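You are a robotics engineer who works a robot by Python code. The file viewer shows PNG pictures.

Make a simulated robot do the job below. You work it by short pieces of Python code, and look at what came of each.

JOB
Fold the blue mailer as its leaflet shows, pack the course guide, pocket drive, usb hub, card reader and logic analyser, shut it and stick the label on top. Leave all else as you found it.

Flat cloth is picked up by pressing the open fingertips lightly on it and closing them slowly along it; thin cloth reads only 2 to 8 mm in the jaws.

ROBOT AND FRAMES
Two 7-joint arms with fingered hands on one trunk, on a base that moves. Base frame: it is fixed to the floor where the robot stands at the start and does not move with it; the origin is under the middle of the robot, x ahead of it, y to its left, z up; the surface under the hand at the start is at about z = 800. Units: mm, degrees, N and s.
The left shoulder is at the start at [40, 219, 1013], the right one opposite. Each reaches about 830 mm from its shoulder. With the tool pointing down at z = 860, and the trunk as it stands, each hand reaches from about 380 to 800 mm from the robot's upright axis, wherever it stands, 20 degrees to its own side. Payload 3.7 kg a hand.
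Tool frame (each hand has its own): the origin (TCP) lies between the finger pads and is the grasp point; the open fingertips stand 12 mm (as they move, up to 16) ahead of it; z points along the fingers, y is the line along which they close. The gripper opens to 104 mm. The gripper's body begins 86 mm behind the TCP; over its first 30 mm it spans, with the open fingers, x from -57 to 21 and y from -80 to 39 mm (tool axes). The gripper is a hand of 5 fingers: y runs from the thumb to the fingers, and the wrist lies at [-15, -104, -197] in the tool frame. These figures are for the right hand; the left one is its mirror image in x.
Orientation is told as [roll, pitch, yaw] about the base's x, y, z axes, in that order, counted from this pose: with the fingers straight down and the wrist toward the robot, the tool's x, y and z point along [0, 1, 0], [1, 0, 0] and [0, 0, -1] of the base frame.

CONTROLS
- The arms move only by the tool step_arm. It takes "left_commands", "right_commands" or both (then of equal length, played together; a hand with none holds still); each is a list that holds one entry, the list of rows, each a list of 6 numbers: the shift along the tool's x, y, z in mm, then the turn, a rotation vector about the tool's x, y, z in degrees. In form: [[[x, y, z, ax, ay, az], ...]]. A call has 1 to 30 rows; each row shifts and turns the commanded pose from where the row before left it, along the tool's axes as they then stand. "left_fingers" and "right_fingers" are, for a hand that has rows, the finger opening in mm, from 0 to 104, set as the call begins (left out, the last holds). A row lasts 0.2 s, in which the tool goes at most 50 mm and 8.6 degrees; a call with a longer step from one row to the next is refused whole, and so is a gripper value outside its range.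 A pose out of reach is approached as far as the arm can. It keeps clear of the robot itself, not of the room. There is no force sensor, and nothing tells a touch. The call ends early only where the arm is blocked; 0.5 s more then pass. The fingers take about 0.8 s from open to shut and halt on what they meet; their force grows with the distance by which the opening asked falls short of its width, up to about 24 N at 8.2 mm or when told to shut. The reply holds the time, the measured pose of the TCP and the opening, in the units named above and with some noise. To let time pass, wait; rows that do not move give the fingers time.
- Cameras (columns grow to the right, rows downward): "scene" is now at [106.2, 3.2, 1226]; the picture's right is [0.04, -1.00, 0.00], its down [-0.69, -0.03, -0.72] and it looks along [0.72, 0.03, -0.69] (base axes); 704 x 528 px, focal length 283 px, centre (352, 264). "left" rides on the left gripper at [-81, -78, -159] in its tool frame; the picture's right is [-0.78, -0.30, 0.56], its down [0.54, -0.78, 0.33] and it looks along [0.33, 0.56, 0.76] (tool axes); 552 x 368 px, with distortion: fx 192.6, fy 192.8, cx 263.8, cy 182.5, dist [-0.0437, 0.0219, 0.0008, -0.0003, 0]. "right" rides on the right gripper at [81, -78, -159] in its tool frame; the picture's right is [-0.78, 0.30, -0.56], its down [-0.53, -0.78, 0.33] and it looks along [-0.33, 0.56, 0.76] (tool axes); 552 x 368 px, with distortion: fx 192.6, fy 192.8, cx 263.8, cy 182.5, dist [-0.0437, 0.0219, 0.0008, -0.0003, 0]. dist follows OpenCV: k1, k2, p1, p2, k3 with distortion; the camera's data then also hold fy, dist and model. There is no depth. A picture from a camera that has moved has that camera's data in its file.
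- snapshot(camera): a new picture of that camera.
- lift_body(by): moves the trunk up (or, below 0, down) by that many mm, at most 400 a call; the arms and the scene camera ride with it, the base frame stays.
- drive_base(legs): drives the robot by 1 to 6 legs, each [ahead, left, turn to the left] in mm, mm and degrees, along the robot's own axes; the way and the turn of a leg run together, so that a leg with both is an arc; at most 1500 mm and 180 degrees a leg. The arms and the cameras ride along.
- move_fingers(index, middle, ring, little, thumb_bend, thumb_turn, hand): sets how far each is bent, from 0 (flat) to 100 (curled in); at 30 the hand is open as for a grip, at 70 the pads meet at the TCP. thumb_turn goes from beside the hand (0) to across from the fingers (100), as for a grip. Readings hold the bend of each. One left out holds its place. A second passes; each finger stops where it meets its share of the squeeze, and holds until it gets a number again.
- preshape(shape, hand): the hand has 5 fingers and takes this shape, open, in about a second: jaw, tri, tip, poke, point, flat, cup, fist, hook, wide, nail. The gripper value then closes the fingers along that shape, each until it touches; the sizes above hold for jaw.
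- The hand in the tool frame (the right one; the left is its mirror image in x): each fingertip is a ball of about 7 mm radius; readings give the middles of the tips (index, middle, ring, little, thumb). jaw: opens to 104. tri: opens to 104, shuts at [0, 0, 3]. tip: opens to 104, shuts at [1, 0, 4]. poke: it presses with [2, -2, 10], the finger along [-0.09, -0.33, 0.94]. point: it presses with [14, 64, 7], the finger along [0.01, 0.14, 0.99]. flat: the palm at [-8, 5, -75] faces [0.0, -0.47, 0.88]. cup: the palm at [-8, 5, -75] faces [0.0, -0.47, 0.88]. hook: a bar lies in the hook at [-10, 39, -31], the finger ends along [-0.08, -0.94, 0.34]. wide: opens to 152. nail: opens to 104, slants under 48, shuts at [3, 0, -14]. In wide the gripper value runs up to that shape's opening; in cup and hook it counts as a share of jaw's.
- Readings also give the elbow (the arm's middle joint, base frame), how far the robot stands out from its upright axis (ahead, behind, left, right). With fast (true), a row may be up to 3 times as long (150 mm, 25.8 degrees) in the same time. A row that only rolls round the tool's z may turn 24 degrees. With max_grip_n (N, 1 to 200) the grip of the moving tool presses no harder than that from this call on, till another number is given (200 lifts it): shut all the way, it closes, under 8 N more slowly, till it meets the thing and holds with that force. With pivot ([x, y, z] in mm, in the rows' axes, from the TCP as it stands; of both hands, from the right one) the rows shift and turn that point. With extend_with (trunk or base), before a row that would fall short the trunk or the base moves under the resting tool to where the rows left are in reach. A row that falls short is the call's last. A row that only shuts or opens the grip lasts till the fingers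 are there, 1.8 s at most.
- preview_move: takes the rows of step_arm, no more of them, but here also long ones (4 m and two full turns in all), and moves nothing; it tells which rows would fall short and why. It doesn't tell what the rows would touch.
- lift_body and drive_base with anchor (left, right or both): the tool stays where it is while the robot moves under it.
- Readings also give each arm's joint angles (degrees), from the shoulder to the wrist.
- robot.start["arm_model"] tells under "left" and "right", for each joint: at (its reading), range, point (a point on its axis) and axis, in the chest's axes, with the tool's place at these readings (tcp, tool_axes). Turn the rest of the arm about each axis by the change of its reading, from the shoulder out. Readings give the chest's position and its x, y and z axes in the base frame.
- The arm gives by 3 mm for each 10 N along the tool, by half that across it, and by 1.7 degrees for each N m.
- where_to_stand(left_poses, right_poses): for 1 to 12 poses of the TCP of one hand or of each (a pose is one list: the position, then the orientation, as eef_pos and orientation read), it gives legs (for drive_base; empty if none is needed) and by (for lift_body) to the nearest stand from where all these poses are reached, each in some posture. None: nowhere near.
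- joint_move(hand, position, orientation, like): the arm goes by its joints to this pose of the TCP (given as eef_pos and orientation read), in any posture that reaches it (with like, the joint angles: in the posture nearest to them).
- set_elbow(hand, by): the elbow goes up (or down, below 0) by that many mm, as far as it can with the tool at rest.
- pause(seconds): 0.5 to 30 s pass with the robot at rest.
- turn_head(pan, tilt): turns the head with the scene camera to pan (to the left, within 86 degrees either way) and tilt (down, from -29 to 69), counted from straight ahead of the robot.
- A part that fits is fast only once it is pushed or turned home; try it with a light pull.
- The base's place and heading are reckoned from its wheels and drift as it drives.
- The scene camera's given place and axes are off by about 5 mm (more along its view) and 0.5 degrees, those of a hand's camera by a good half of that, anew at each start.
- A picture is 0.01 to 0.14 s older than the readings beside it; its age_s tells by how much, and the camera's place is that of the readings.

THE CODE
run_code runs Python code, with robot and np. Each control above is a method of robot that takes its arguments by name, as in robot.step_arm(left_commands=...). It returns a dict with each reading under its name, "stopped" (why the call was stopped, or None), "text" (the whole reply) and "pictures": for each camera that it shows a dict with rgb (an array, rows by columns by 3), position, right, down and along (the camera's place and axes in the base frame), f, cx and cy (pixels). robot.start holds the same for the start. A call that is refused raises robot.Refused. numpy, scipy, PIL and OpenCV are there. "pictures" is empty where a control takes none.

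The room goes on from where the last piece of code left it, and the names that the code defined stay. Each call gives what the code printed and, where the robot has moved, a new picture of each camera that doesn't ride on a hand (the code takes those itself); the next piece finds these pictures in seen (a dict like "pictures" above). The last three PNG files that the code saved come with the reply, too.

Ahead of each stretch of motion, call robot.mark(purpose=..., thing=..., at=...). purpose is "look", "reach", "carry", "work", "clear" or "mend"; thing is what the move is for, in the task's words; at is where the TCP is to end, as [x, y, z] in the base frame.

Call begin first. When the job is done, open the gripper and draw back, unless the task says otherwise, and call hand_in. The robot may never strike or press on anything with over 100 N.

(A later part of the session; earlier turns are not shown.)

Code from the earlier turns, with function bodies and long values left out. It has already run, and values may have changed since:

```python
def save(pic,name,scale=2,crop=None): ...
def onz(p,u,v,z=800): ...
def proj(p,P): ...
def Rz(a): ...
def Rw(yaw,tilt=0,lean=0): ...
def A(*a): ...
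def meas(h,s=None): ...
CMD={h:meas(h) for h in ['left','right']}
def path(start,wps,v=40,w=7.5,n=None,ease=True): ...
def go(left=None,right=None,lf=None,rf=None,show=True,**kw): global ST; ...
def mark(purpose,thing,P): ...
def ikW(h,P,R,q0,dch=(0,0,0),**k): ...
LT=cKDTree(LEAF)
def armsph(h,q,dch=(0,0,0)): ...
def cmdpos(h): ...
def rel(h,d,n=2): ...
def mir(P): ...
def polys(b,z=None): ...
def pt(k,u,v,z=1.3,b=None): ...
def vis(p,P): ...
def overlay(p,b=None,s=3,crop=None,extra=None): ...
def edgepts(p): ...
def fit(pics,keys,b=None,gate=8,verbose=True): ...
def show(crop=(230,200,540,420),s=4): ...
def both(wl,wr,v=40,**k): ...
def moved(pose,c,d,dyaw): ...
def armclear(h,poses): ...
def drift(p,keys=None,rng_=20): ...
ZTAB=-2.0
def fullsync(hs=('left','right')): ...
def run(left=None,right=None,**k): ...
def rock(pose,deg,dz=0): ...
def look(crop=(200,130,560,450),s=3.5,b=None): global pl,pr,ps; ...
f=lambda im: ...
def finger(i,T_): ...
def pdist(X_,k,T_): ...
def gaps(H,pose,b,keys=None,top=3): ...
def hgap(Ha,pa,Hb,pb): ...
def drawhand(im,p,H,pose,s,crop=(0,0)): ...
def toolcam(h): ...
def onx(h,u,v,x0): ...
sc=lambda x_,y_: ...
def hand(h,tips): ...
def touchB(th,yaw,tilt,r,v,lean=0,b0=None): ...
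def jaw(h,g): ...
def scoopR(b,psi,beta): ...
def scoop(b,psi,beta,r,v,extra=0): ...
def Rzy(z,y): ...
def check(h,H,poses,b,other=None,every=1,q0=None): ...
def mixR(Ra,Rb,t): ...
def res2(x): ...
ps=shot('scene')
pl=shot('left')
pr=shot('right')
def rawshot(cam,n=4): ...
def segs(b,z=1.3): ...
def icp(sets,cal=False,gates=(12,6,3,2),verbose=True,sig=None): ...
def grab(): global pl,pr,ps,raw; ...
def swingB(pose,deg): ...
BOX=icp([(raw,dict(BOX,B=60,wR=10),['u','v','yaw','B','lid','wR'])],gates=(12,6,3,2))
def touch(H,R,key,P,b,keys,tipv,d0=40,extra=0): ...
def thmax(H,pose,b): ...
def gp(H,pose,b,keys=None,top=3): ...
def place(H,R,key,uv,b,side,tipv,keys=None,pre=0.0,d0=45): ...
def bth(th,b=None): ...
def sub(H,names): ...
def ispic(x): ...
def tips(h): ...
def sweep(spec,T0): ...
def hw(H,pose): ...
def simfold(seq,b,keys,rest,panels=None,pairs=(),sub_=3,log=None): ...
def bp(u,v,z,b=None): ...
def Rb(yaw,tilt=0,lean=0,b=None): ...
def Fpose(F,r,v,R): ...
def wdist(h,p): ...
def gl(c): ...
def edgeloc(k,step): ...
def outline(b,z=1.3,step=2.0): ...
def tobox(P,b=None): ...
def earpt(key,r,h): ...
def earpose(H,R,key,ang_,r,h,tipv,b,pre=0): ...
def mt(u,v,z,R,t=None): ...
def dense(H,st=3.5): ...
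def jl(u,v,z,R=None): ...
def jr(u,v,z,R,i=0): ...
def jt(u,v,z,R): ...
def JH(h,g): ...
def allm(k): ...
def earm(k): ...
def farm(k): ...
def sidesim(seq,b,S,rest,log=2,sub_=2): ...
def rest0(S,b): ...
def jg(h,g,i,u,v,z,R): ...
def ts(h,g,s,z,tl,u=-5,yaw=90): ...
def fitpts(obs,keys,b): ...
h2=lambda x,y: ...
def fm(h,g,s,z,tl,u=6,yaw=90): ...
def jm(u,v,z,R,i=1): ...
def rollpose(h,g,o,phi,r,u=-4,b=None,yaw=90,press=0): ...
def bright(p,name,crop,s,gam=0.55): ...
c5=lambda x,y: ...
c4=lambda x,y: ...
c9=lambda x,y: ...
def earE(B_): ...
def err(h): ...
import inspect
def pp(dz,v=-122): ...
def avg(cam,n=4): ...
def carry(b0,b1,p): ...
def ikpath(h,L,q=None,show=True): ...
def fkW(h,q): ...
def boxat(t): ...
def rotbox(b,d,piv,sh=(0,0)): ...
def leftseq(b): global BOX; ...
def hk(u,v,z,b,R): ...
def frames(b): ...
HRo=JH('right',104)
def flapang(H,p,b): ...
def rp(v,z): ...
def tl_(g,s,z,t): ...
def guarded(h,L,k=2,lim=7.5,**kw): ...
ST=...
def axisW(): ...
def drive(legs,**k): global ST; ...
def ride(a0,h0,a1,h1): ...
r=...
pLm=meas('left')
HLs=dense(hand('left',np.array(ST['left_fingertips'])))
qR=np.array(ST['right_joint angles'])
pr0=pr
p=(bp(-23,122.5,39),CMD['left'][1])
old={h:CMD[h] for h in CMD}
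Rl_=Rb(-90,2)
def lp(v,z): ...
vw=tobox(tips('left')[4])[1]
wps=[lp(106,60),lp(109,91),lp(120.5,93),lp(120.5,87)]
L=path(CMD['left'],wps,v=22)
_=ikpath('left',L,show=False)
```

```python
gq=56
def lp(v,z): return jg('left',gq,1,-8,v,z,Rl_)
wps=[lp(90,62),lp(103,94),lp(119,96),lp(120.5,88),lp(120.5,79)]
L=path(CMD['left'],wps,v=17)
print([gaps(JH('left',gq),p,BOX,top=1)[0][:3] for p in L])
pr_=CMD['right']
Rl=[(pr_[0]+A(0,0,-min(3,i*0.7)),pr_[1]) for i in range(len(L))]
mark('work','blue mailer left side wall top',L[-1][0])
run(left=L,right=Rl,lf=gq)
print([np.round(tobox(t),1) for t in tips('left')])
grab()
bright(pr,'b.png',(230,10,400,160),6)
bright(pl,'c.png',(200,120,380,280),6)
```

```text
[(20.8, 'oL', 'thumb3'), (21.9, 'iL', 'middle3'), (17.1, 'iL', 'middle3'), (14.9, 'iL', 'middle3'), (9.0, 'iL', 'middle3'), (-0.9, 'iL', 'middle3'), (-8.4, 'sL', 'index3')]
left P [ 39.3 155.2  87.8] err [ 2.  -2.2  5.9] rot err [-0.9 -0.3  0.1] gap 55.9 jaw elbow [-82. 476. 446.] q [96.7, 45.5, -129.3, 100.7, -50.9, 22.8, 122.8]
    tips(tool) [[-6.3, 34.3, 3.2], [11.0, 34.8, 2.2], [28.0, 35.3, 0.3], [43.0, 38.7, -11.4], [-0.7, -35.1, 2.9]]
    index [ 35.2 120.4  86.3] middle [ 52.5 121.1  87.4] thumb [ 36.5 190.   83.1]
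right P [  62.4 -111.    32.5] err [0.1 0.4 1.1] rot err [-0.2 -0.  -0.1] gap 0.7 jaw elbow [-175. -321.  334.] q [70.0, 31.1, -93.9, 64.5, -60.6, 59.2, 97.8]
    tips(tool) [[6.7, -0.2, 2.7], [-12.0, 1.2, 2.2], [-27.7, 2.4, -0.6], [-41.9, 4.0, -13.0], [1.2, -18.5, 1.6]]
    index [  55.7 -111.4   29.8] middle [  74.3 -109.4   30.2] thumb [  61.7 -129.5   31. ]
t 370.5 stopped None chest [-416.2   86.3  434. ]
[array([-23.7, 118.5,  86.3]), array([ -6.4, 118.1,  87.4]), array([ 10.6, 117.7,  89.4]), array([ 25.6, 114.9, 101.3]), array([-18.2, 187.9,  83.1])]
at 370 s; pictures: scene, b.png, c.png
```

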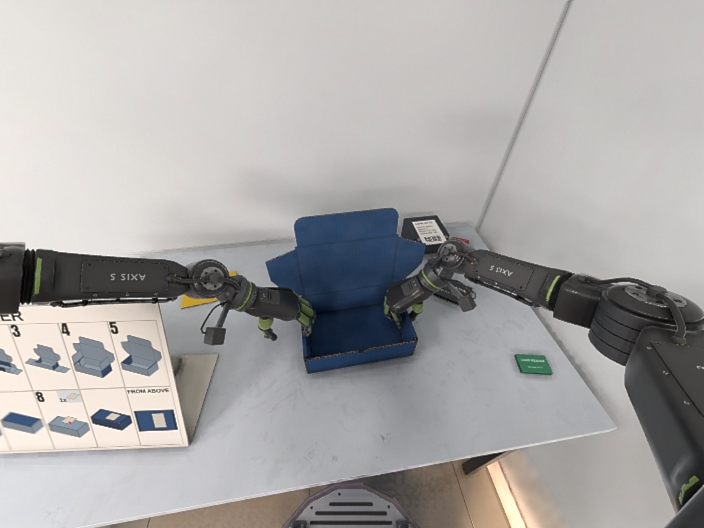

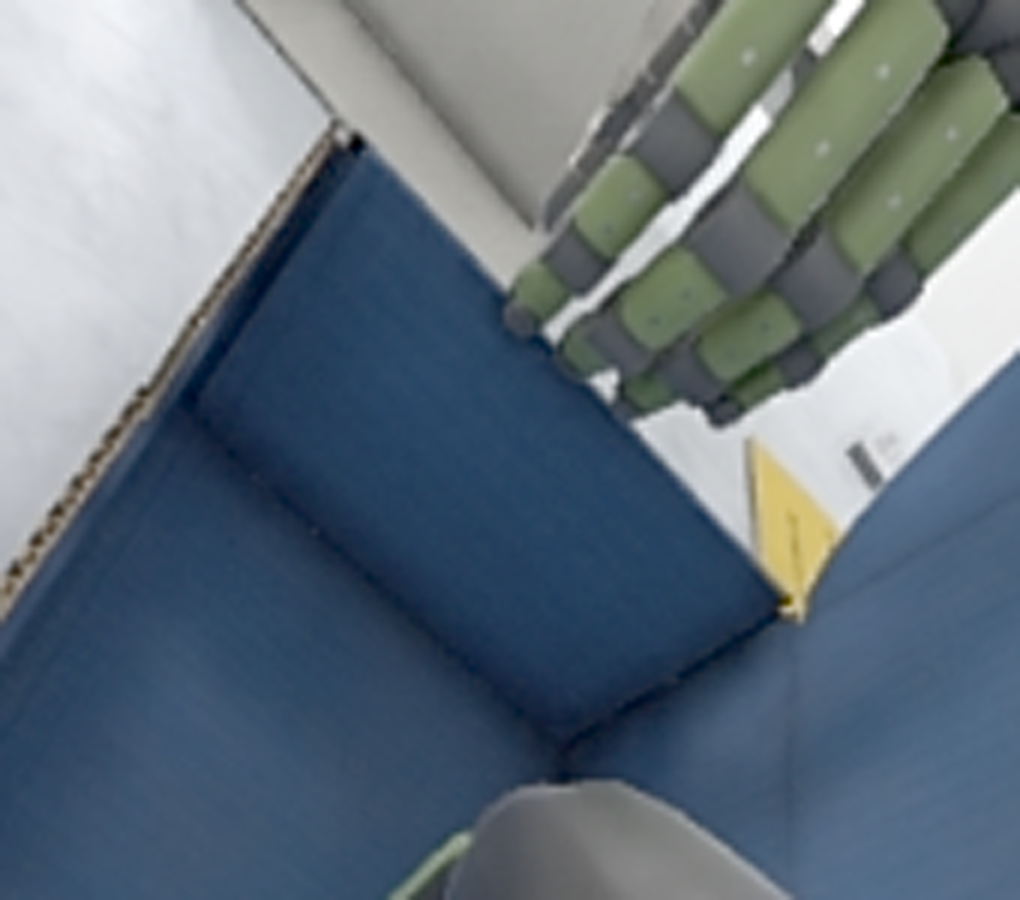

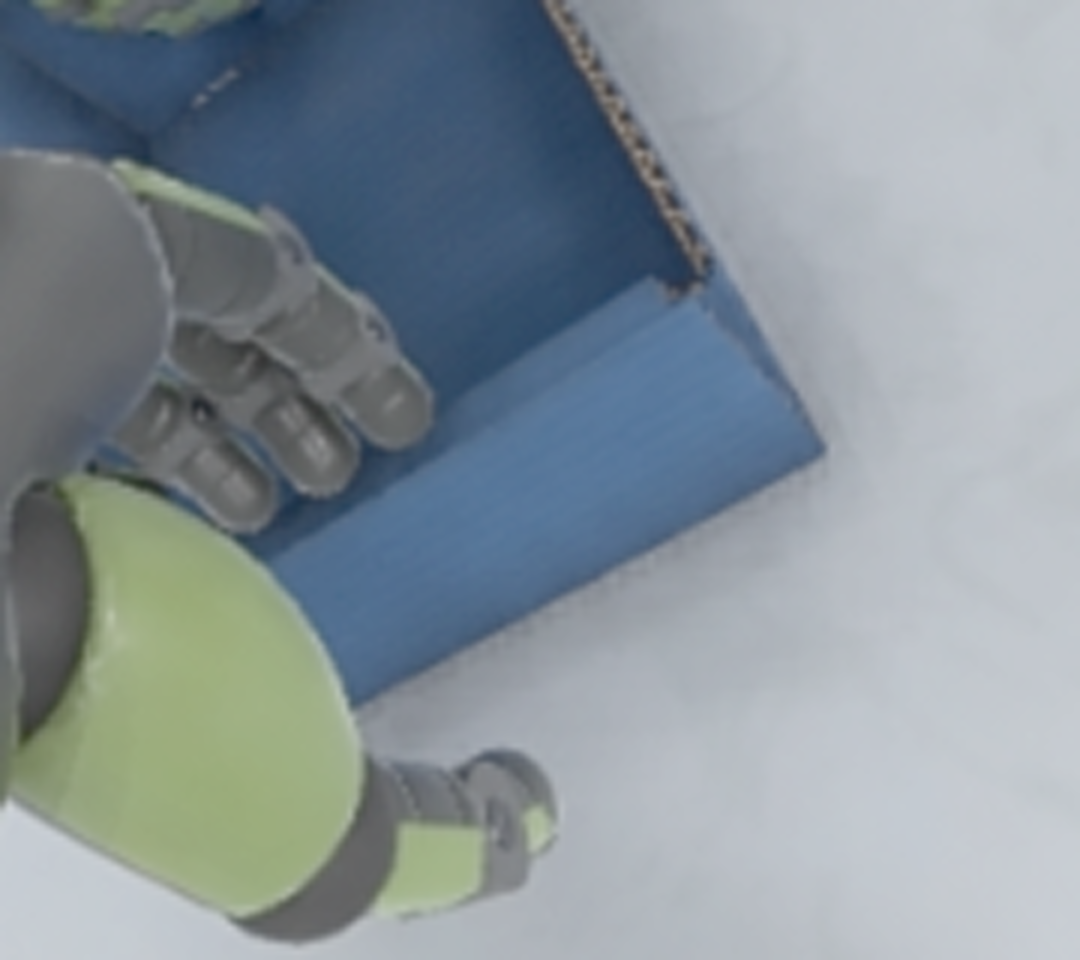

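```python
Rr2=Rb(86,2)
def rp(v,z): return jg('right',gq,1,-4,v,z,Rr2)
vw=(tobox(tips('right')[4])[1]+tobox(tips('right')[0])[1])/2; print('wall centre',vw, tobox(CMD['right'][0]))
wps=[(bp(-3,vw,36),CMD['right'][1]),rp(-92,62),rp(-105,94),rp(-121,96),rp(-122.5,88),rp(-122.5,79)]
L=path(CMD['right'],wps,v=17)
print([gaps(JH('right',gq),p,BOX,top=1)[0][:3] for p in L])
mark('work','blue mailer right side wall top',L[-1][0])
run(right=L,rf=gq)
print([np.round(tobox(t),1) for t in tips('right')])
grab()
bright(pl,'b.png',(170,20,400,200),5)
bright(pr,'c.png',(150,80,380,280),5)
bright(ps,'a.png',(280,280,440,390),6)
```

```text
wall centre -123.35277946971593 [ -10.72 -114.53   31.44]
[(22.0, 'base', 'middle3'), (20.6, 'iR', 'middle3'), (19.7, 'iR', 'middle3'), (16.4, 'iR', 'middle3'), (13.6, 'iR', 'middle3'), (9.3, 'iR', 'middle3'), (0.5, 'iR', 'index3'), (-7.5, 'sR', 'index3')]
left P [ 38.9 153.3  90.9] err [ 1.6 -4.   9. ] rot err [-1.1 -0.5  0.1] gap 56.5 jaw elbow [-84. 478. 450.] q [96.7, 45.6, -129.2, 100.8, -50.9, 22.7, 122.7]
    tips(tool) [[-6.0, 34.8, 4.1], [11.9, 36.0, 4.4], [28.0, 35.3, 0.3], [43.0, 38.7, -11.4], [-0.7, -35.1, 2.9]]
    index [ 35.1 118.   88.6] middle [ 53.1 117.9  88.5] thumb [ 36.1 188.1  86.1]
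right P [  57.8 -150.7   86. ] err [0.  2.9 4.1] rot err [ 0.5 -0.6 -0.2] gap 55.9 jaw elbow [-196. -362.  358.] q [73.4, 39.8, -91.2, 71.0, -58.0, 62.4, 98.8]
    tips(tool) [[5.7, 35.5, 3.7], [-11.0, 35.3, 3.3], [-26.8, 36.2, 0.2], [-42.0, 37.3, -12.4], [0.1, -35.7, 3.1]]
    index [  52.6 -115.    83.8] middle [  69.3 -115.4   84.4] thumb [  57.3 -186.2   81.3]
t 372.5 stopped None chest [-416.6   86.2  434. ]
[array([ -20.5, -117.5,   83.8]), array([  -3.9, -119. ,   84.4]), array([  11.9, -119.4,   87.7]), array([  26.9, -119.9,  100.5]), array([ -20.2, -188.9,   81.3])]
at 373 s; pictures: scene, b.png, c.png, a.png
```

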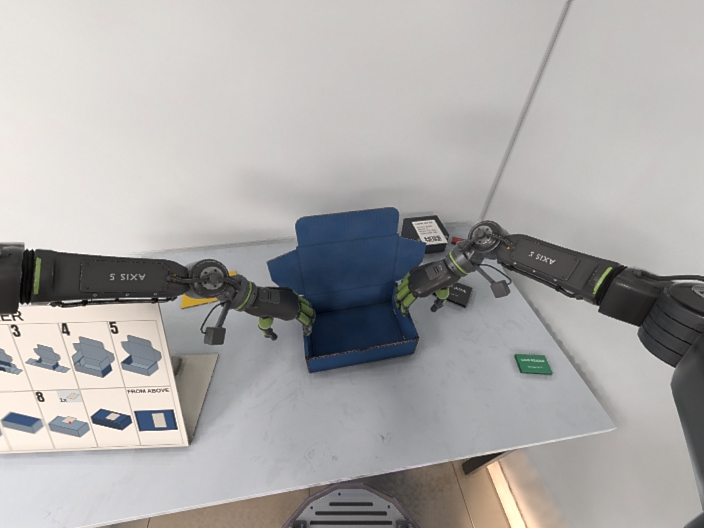

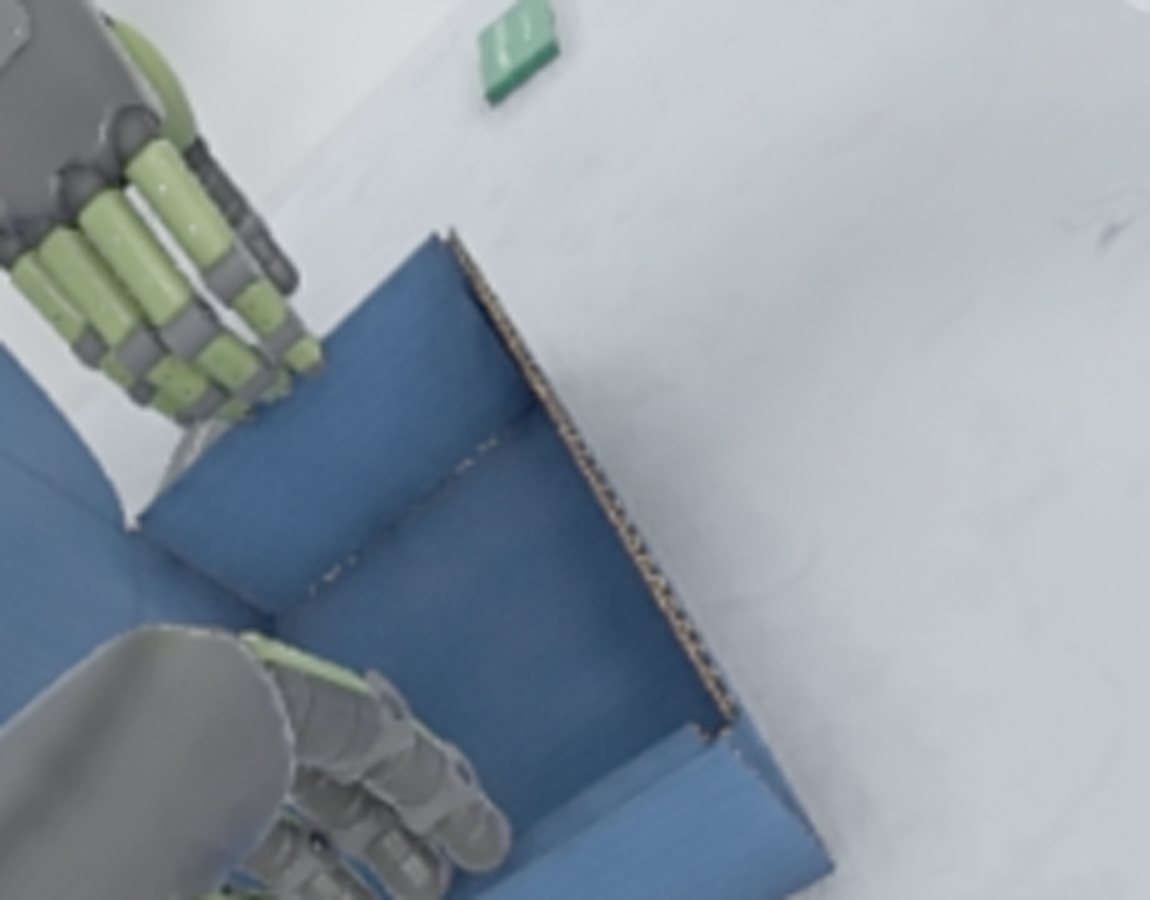

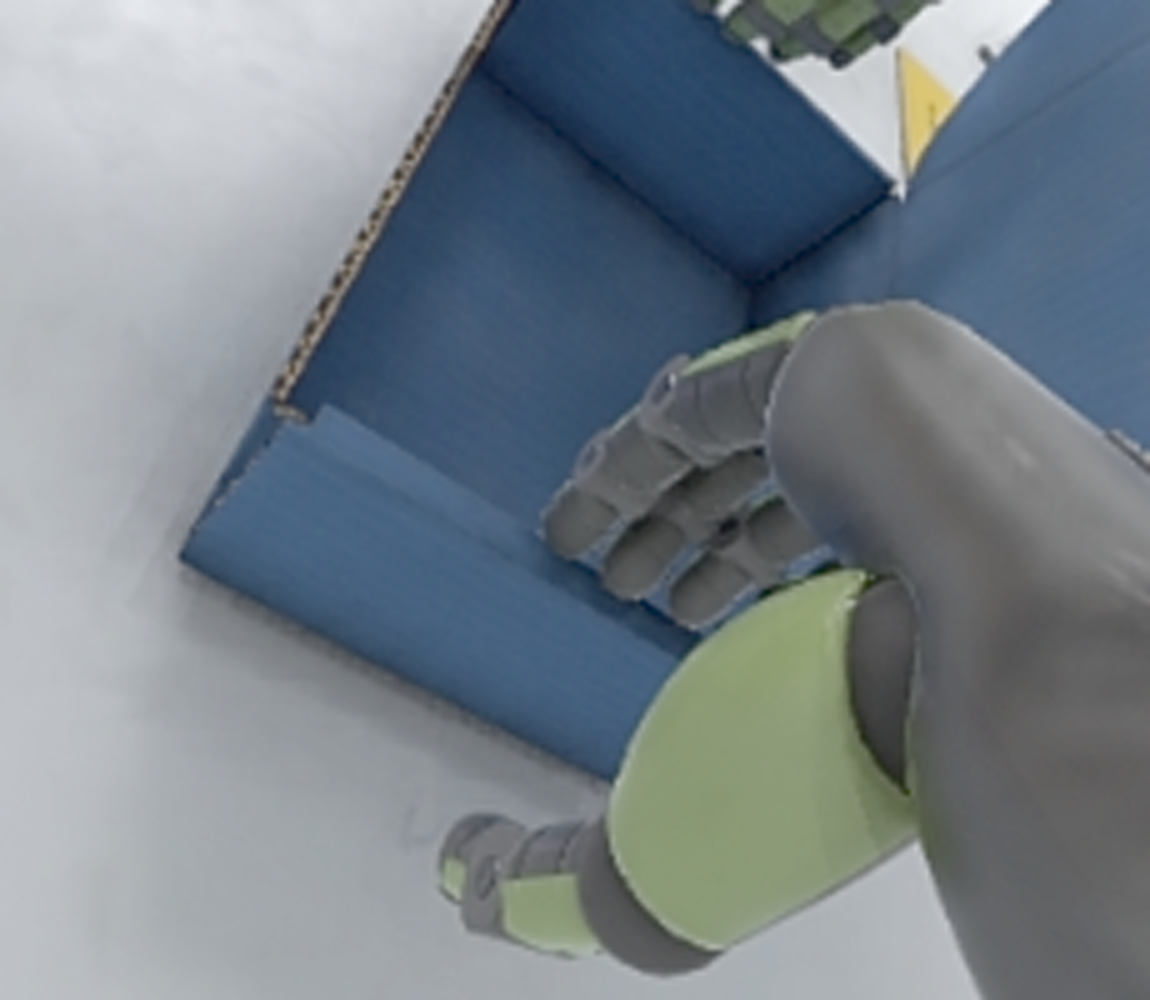

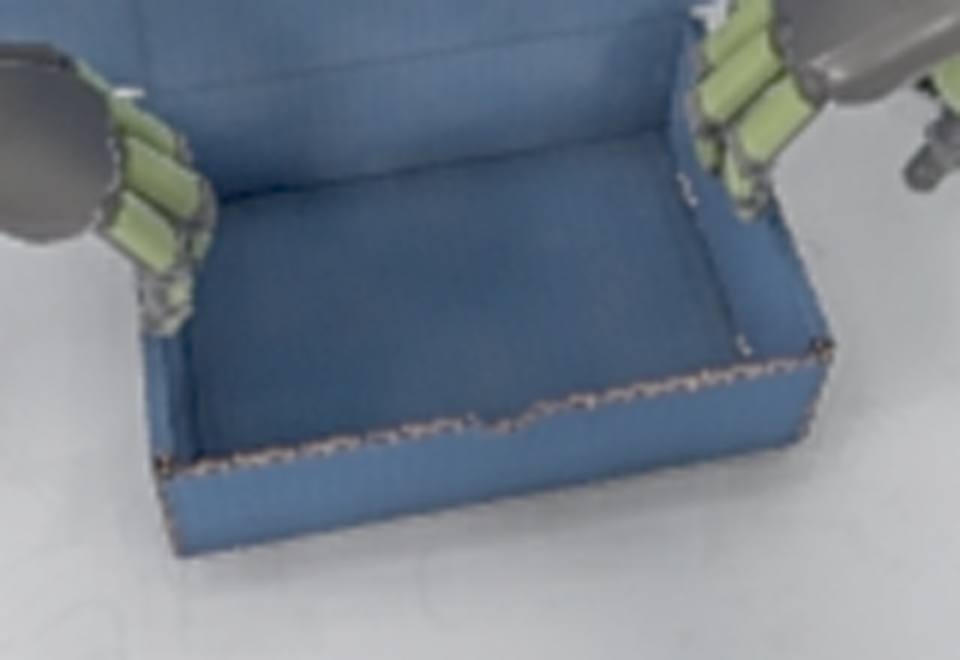

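```python
pl0=pl
go(right=[rp(-126,78),rp(-127,75),rp(-127,73)])
print([np.round(tobox(t),1) for t in tips('right')])
grab()
bright(pl0,'a.png',(215,85,295,155),14)
bright(pl,'b.png',(215,85,295,155),14)
bright(pr,'c.png',(180,140,260,200),14)
```

```text
left P [ 38.7 153.4  90.6] err [ 1.4 -3.9  8.7] rot err [-1.3 -0.5  0.1] gap 56.7 jaw elbow [-83. 476. 447.] q [96.5, 45.5, -129.0, 100.5, -50.7, 22.8, 122.6]
    tips(tool) [[-6.0, 34.8, 4.1], [11.9, 36.0, 4.4], [28.0, 35.3, 0.3], [43.0, 38.7, -11.4], [-0.7, -35.1, 2.9]]
    index [ 34.9 118.2  88.5] middle [ 52.9 118.1  88.4] thumb [ 35.9 188.2  85.7]
right P [  57.  -151.6   86.8] err [-1.1  6.4 10.9] rot err [ 1.5 -0.6  0.3] gap 56.5 jaw elbow [-200. -359.  359.] q [72.9, 39.6, -90.5, 69.5, -56.9, 63.3, 97.0]
    tips(tool) [[6.6, 36.2, 3.6], [-10.6, 36.9, 3.2], [-26.8, 36.2, 0.2], [-42.0, 37.3, -12.4], [0.1, -35.7, 3.1]]
    index [  50.6 -115.2   85.3] middle [  67.8 -114.6   86. ] thumb [  56.8 -187.1   81.5]
t 373.6 stopped None chest [-417.4   86.6  433.3]
[array([ -22.6, -117.6,   85.3]), array([  -5.4, -118.1,   86. ]), array([  10.7, -120. ,   89.1]), array([  25.7, -120.7,  101.9]), array([ -20.7, -189.8,   81.5])]
at 374 s; pictures: scene, a.png, b.png, c.png
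```

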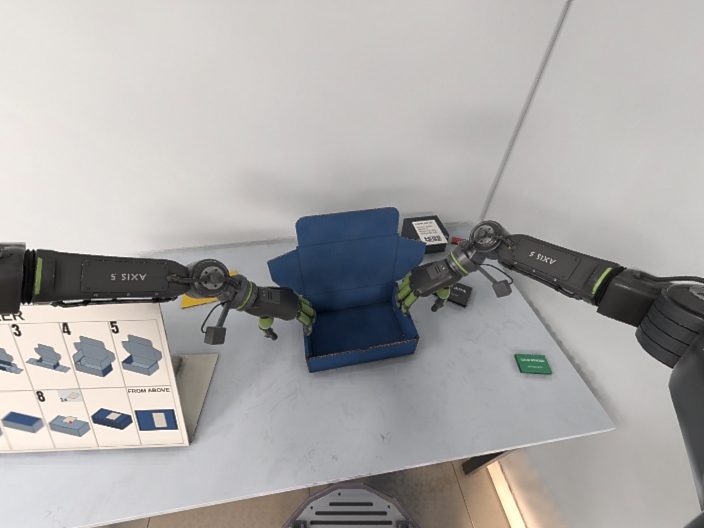

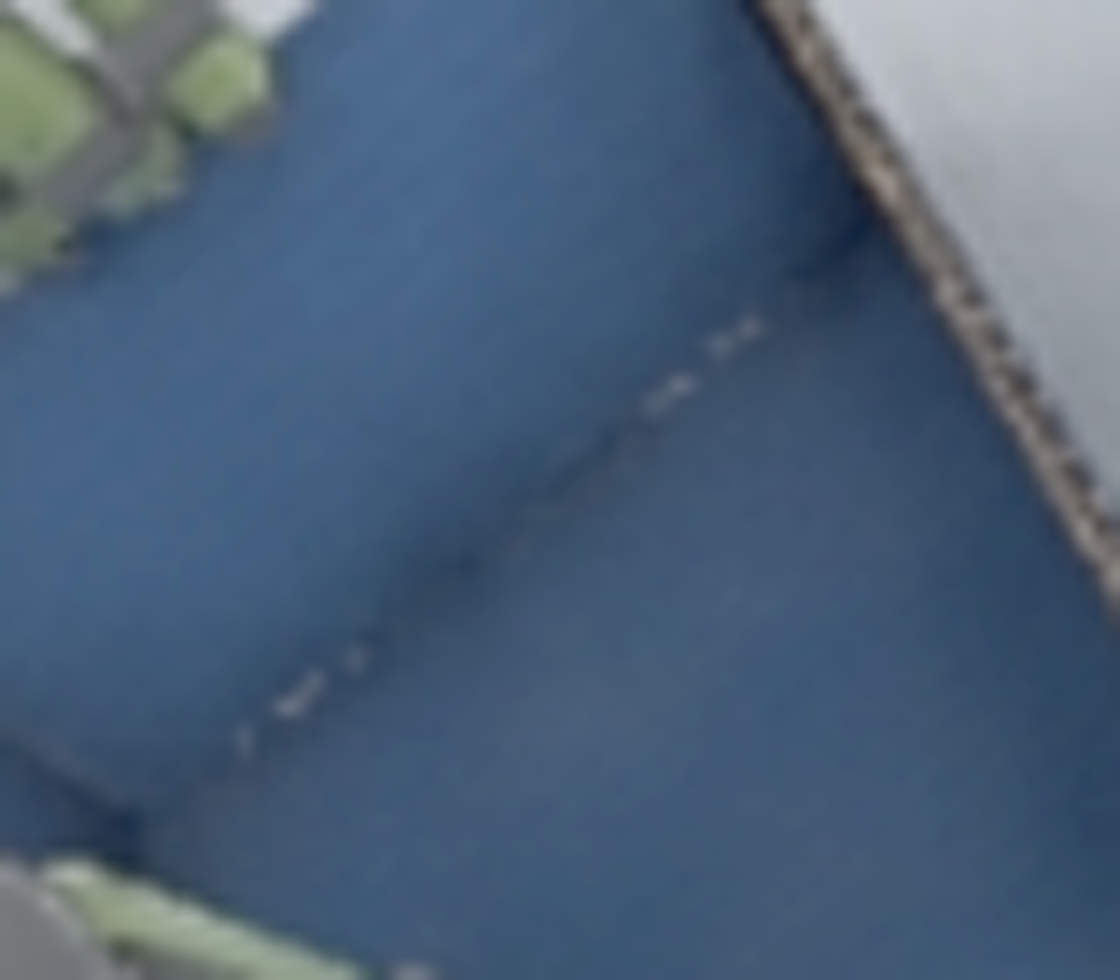

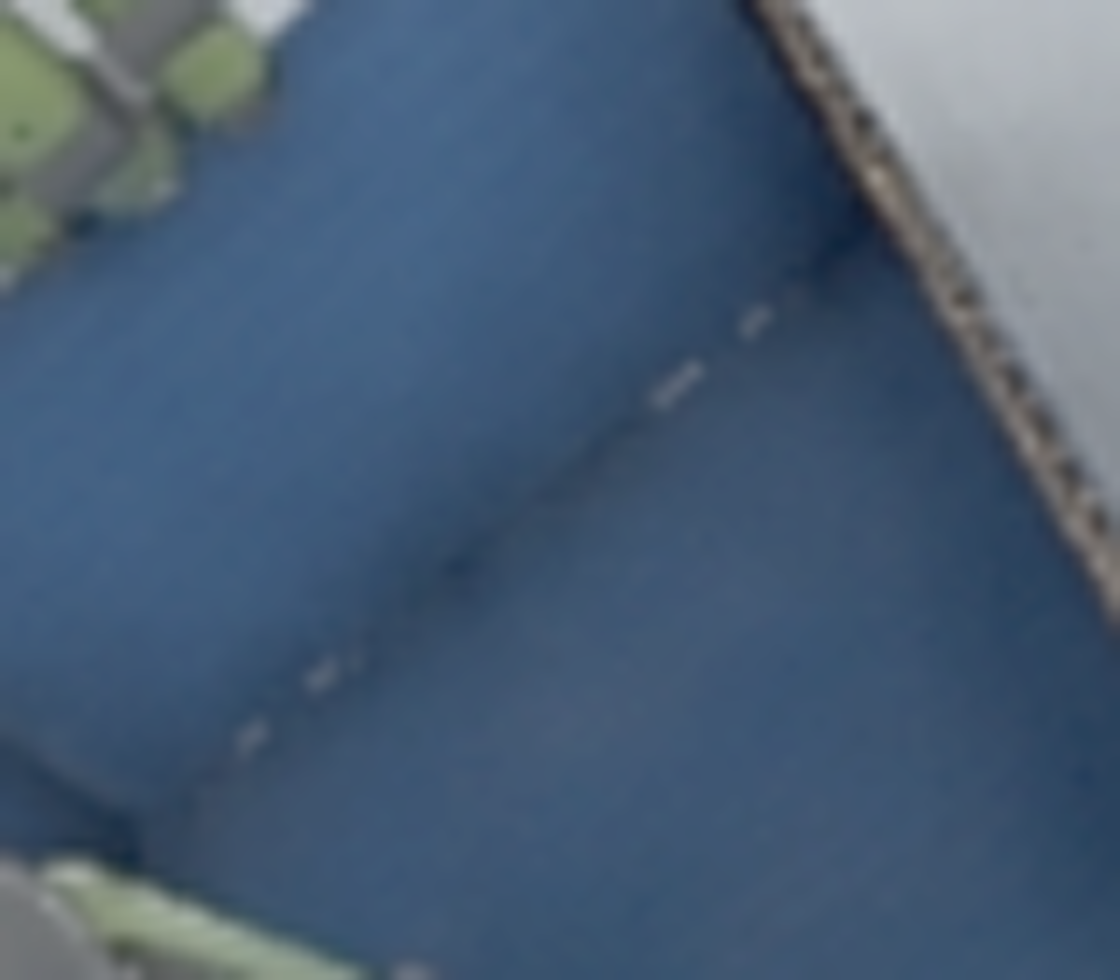

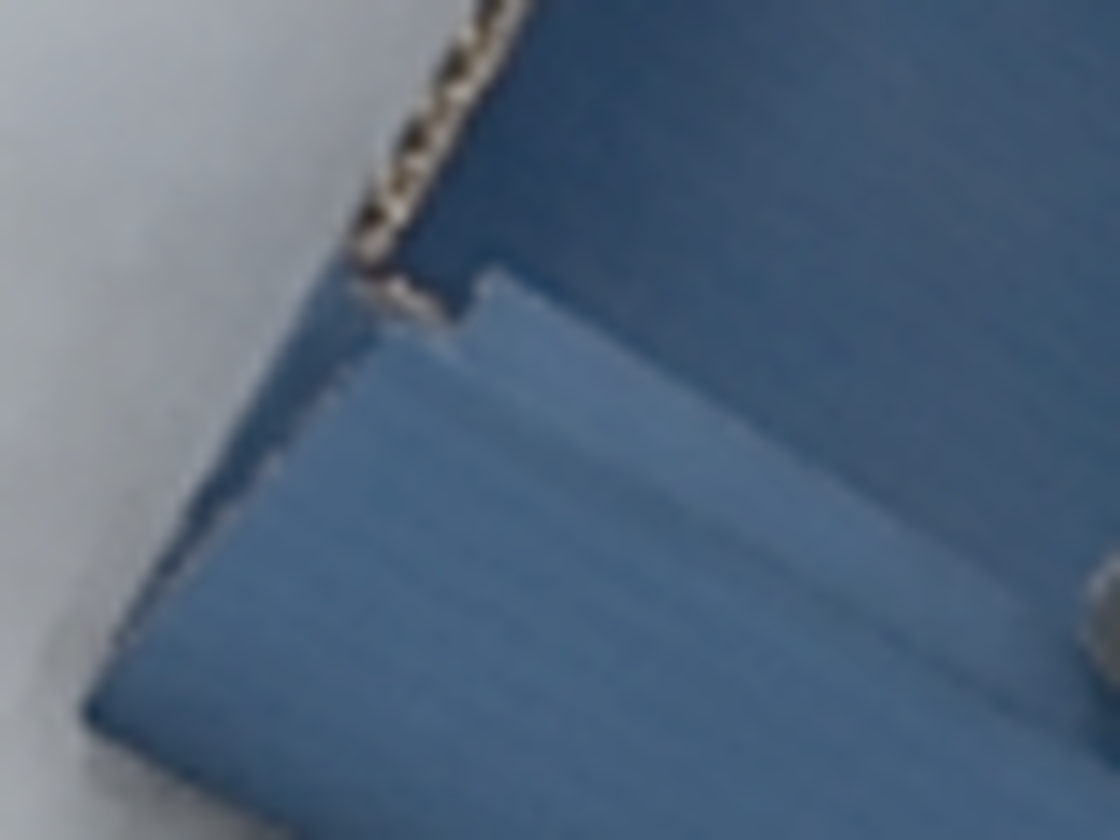

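```python
save(pr,'a.png',2); save(pl,'b.png',2); bright(ps,'c.png',(390,200,600,400),5,gam=0.8)
print(LT.data.min(0),LT.data.max(0))
```

```text
[-126.35  342.72   -1.  ] [119.74 802.84 266.  ]
at 374 s; pictures: a.png, b.png, c.png
```

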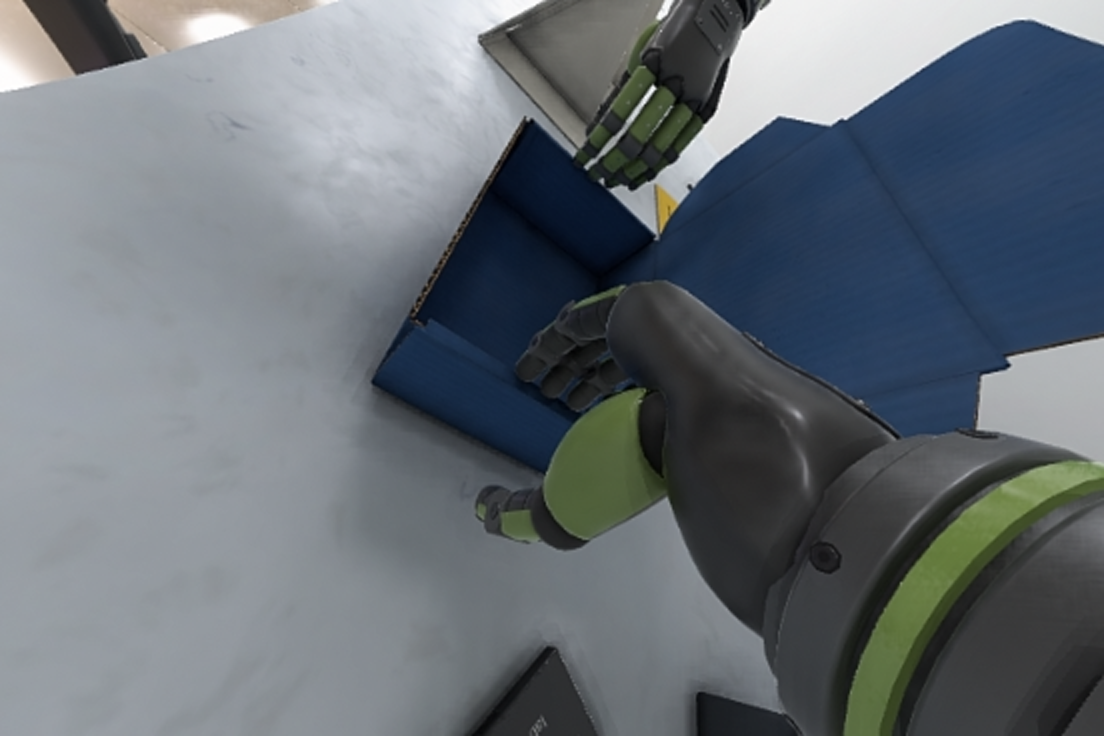

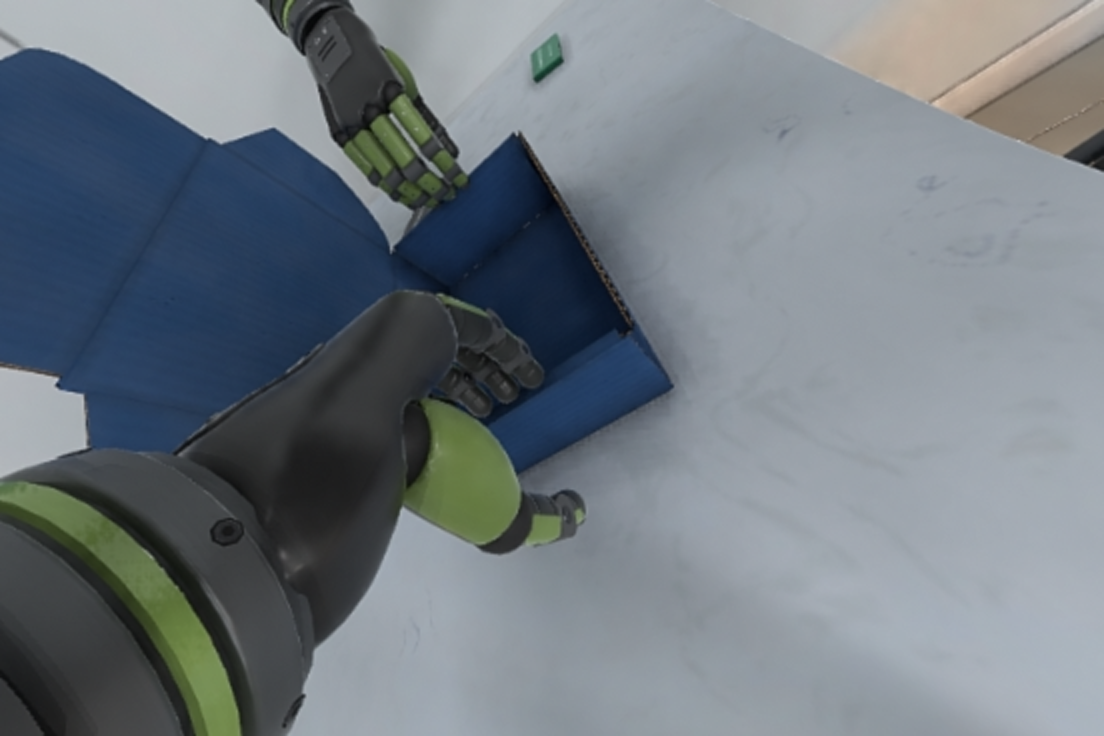

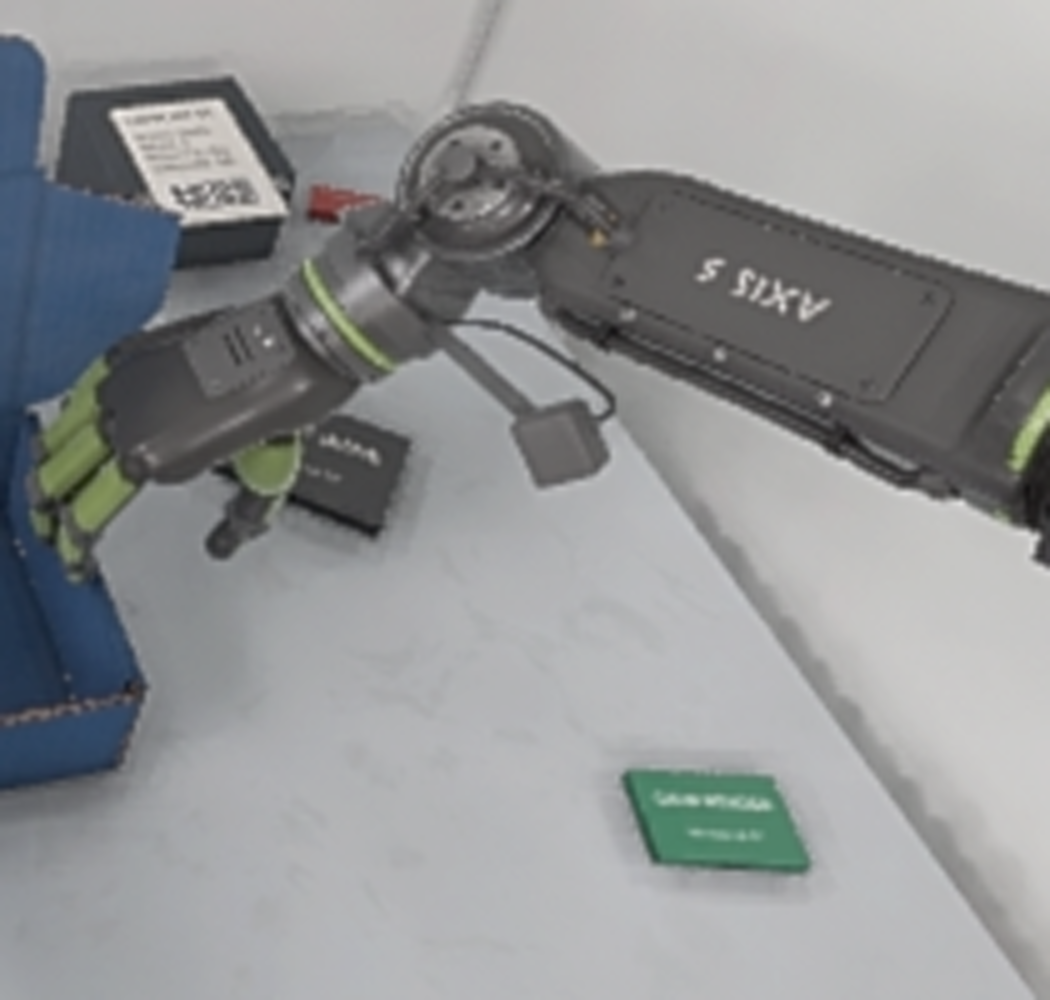

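```python
def c5(x,y): return (390+x/5-0.4,200+y/5-0.4)
for nm,px,z in [('drive FR top',c5(381,528),10),('drive FR bot',c5(376,537),-2),('drive BR top',c5(412,437),10),('drive L',c5(216,470),10),('reader BL',c5(628,770),8),('reader BR',c5(773,777),8),('reader FR',c5(810,866),8),('reader FL',c5(657,857),8),('reader FL bot',c5(651,866),-2)]:
    print(nm,np.round(onz(ps,*px,z),1))
for nm,px,z in [('drive corner top',(276.5,326),10),('bot',(275,323),-2),('e1',(241,367),10),('e2',(297,367),10),('disp',(349,346),-2)]:
    print(nm,np.round(onz(pr,*px,z),1))
print(np.round(pt('wR',289,-183),0),np.round(pt('wR',232,-183),0),np.round(pt('wR',178,-150),0))
```

```text
drive FR top [ 103.3 -311.9   10. ]
drive FR bot [ 105.7 -313.7   -2. ]
drive BR top [ 162.3 -357.7   10. ]
drive L [ 155.7 -236.1   10. ]
reader BL [ -48.4 -369.3    8. ]
reader BR [ -62.1 -436.2    8. ]
reader FR [-104.5 -425.9    8. ]
reader FL [ -90.1 -358.9    8. ]
reader FL bot [ -90.2 -360.5   -2. ]
drive corner top [ 165.3 -230.7   10. ]
bot [ 171.9 -227.7   -2. ]
e1 [ 129. -274.   10.]
e2 [ 207.8 -262.7   10. ]
disp [ 328.8 -223.3   -2. ]
[ 154. -173.  207.] [ 151. -174.  150.] [ 153. -141.   96.]
at 374 s; pictures: none, as the robot has not moved
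```

```python
r=icp([(raw,dict(BOX,sL=85,iL=95,sR=85,iR=95),['u','v','yaw','F','B','lid','wR','wL'])],gates=(4,3,2)); BOX.update(r); BOX['F']=86
print(type(HRo), [type(x) for x in HRo] if isinstance(HRo,tuple) else None)
try: print(sorted(set(HRo[2])))
except Exception as e: print(e)
sp=armsph('right',np.array(ST['right_joint angles'])); print(type(sp), np.shape(sp) if not isinstance(sp,tuple) else [np.shape(x) for x in sp]); print(np.round(sp) if not isinstance(sp,tuple) else np.round(np.c_[sp[0],sp[1]]))
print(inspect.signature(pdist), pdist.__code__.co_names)
```

```text
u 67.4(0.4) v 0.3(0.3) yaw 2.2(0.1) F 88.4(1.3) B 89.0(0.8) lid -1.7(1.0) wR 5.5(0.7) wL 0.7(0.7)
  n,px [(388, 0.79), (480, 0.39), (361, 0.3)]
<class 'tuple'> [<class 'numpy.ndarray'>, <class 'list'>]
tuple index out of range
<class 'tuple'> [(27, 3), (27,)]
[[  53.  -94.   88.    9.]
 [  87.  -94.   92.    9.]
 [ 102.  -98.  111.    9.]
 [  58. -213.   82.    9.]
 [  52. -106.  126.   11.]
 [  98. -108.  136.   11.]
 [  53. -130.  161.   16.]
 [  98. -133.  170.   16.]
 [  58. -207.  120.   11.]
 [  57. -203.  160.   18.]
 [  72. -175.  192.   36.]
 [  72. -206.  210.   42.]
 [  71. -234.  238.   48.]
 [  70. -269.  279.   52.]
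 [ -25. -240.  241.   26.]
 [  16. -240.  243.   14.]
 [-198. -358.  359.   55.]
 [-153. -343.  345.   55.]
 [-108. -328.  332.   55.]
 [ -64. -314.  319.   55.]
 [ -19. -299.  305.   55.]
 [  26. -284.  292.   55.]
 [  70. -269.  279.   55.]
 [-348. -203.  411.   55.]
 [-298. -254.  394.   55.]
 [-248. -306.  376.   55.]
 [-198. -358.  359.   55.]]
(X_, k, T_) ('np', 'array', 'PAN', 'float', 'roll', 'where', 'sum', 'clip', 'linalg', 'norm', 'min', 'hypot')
at 374 s; pictures: none, as the robot has not moved
```

```python
print(HRo[0].shape, HRo[1][:5], sorted(set(HRo[1])))
NM=['index','ring','little','thumb','i2','l2','ik','lk','th2','thenar','palm','palm2','wr0','wrist','cam','camarm']+['fore%d'%i for i in range(7)]+['up%d'%i for i in range(4)]
I3=np.eye(3); Z3=np.zeros(3)
def clr(h,q,b=None,skip=0):
    c,r_=armsph(h,q); c=c[skip:]; r_=r_[skip:]; nm=NM[skip:]
    out=[x[:3] for x in gaps((np.c_[c,r_],nm),(Z3,I3),b or BOX,top=2)]
    d=LT.query(c)[0]-r_; i=d.argmin(); out.append((round(float(d[i])),'leaflet',nm[i]))
    d=c[:,1]+550-r_; i=d.argmin(); out.append((round(float(d[i])),'wallR',nm[i]))
    d=487-c[:,0]-r_; i=d.argmin(); out.append((round(float(d[i])),'wallB',nm[i]))
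    return sorted(out)[0]
qR=np.array(ST['right_joint angles']); qL=np.array(ST['left_joint angles'])
DC=A(163.5,-294.5,0)
Rd=Rw(-34,1.5,5); print(np.round(Rd@A(81,-78,-159)), np.round(Rw(-34,1.5,-5)@A(81,-78,-159)))
```

```text
(223, 4) ['index1', 'index1', 'index1', 'index1', 'index1'] ['bracket', 'cam', 'index1', 'index2', 'index3', 'little1', 'little2', 'little3', 'middle1', 'middle2', 'middle3', 'palm', 'ring1', 'ring2', 'ring3', 'thenar', 'thumb2', 'thumb3', 'wrist']
[-31. 101. 163.] [-15. 124. 149.]
at 374 s; pictures: none, as the robot has not moved
```

```python
def grasp(h,C,yaw,tilt=0,lean=0,sx=0,g=90,zc=0.5):
    R=Rw(yaw,tilt,lean); T=jaw(h,g)@R.T
    mid=(T[4]+(T[0]+T[1])/2)/2
    x=Rw(yaw)@A(1,0,0); y=Rw(yaw)@A(0,1,0)
    P=A(C[0],C[1],0)+x*sx-y*(mid@y)
    P[2]=ZTAB+7.5+zc-T[:,2].min()
    return P,R
Hd=JH('right',96)
for yw,ln,sx in [(-34,5,-10),(-32,7,-12),(-36,8,-12)]:
    p=grasp('right',DC,yw,2,ln,sx,96)
    q,e=ikW('right',*p,np.array([55,30,-88,70,30,-55,40.]))
    print(np.round(p[0]),np.round((p[0]+jaw('right',96)@p[1].T)[:,2],1),gaps(Hd,p,BOX,top=3),np.round(q),round(e,1),clr('right',q,skip=9))
pG=grasp('right',DC,-34,2,7,-12,96)
pH=(pG[0]+A(-22,-12,75),Rw(-32,6,7))
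qH,e=ikW('right',*pH,np.array([55,30,-88,70,30,-55,40.])); print(np.round(qH),e)
pU=(CMD['right'][0]+A(-12,-25,55),CMD['right'][1]); qU,e=ikW('right',*pU,qR); print(np.round(qU),e)
for dq in ([0,0,0,0,0,0,0],[-5,12,0,15,0,0,0],[-10,20,0,25,0,0,0],[-15,28,0,30,0,0,0]):
    t=np.linspace(0,1,13)[:,None]; Q=qU+(qH-qU)*t+4*t*(1-t)*np.array(dq)
    print(dq,min(clr('right',q) for q in Q),[np.round(fkW('right',q)[0]).tolist() for q in Q[::2]])
```

```text
[ 158. -303.   10.] [ 9.2  7.6  9.9 25.6  6. ] [(0.2, 'table', 'thumb3'), (13.8, 'wR', 'cam', (256, -205, 31)), (67.5, 'lid', 'cam', (266, -194, 44))] [ 54.  37. -71.  67.  30. -52.  72.] 0.0 (8.8, 'wR', 'cam')
[ 157. -305.   10.] [ 9.4  7.2  8.9 24.1  6. ] [(0.2, 'table', 'thumb3'), (24.6, 'wR', 'cam', (258, -214, 38)), (78.6, 'lid', 'cam', (268, -202, 52))] [ 53.  38. -71.  67.  32. -49.  70.] 0.0 (19.6, 'wR', 'cam')
[ 157. -304.   10.] [ 9.5  7.   8.4 23.3  6. ] [(0.2, 'table', 'thumb3'), (20.3, 'wR', 'cam', (269, -206, 38)), (75.8, 'lid', 'cam', (269, -202, 47))] [ 53.  38. -70.  68.  29. -51.  75.] 0.0 (15.9, 'wR', 'cam')
[ 56.  49. -70.  85.  30. -57.  74.] 0.049537521325570044
[ 78.  45. -90.  75. -57.  68. 100.] 0.051720172035890875
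[0, 0, 0, 0, 0, 0, 0] (-6.3, 'tuck', 'i2') [[46.0, -183.0, 131.0], [108.0, -131.0, 165.0], [169.0, -129.0, 204.0], [214.0, -170.0, 220.0], [229.0, -231.0, 199.0], [202.0, -287.0, 147.0], [135.0, -317.0, 85.0]]
[-5, 12, 0, 15, 0, 0, 0] (3.6, 'wR', 'ring') [[46.0, -183.0, 131.0], [60.0, -141.0, 152.0], [93.0, -141.0, 183.0], [133.0, -179.0, 198.0], [160.0, -238.0, 183.0], [162.0, -293.0, 140.0], [135.0, -317.0, 85.0]]
[-10, 20, 0, 25, 0, 0, 0] (15.8, 'wR', 'index') [[46.0, -183.0, 131.0], [21.0, -145.0, 138.0], [33.0, -143.0, 164.0], [68.0, -177.0, 176.0], [105.0, -236.0, 162.0], [129.0, -294.0, 128.0], [135.0, -317.0, 85.0]]
[-15, 28, 0, 30, 0, 0, 0] (41.1, 'iR', 'index') [[46.0, -183.0, 131.0], [-7.0, -165.0, 122.0], [-12.0, -171.0, 140.0], [17.0, -208.0, 148.0], [58.0, -266.0, 137.0], [98.0, -316.0, 112.0], [135.0, -317.0, 85.0]]
at 374 s; pictures: none, as the robot has not moved
```

```python
def robW(x,y,z,stand=None):
    a,hd=stand or axisW(); return A(a[0],a[1],0)+Rz(hd)@A(x,y,z)
def jline(h,q0,q1,dq,n=13):
    t=np.linspace(0,1,n)[:,None]; return q0+(q1-q0)*t+4*t*(1-t)*np.array(dq,float)
QR=jline('right',qU,qH,[-15,28,0,30,0,0,0])
pRd=(robW(440,270,310),Rw(-8.5+22,25))
qRd,e=ikW('left',*pRd,np.array([70,50,-80,110,30,-50,50.])); print(np.round(pRd[0]),np.round(qRd),e)
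pUl=(CMD['left'][0]+A(-12,15,60),CMD['left'][1]); qUl,e=ikW('left',*pUl,qL); print(np.round(qUl),e)
for dq in ([0]*7,[-5,15,0,15,0,0,0],[-10,25,0,20,0,0,0]):
    QL=jline('left',qUl,qRd,dq)
    print(dq,min(clr('left',q) for q in QL),[np.round(fkW('left',q)[0]).tolist() for q in QL[::2]])
```

```text
[ 55. 291. 310.] [  69.   62.  -62.  141.   29. -105.   83.] 12.69320954055978
[ 108.   50. -133.  108.  -52.   27.  128.] 0.09607137504056061
[0, 0, 0, 0, 0, 0, 0] (28.8, 'tuck', 'little') [[25.0, 172.0, 142.0], [51.0, 81.0, 219.0], [90.0, 56.0, 299.0], [125.0, 85.0, 349.0], [139.0, 146.0, 358.0], [119.0, 217.0, 338.0], [64.0, 289.0, 311.0]]
[-5, 15, 0, 15, 0, 0, 0] (38, 'leaflet', 'fore6') [[25.0, 172.0, 142.0], [1.0, 103.0, 211.0], [21.0, 99.0, 282.0], [52.0, 137.0, 321.0], [75.0, 192.0, 331.0], [80.0, 248.0, 323.0], [64.0, 289.0, 311.0]]
[-10, 25, 0, 20, 0, 0, 0] (26, 'leaflet', 'fore6') [[25.0, 172.0, 142.0], [-15.0, 124.0, 199.0], [2.0, 139.0, 261.0], [30.0, 186.0, 293.0], [51.0, 238.0, 303.0], [63.0, 278.0, 305.0], [64.0, 289.0, 311.0]]
at 374 s; pictures: none, as the robot has not moved
```

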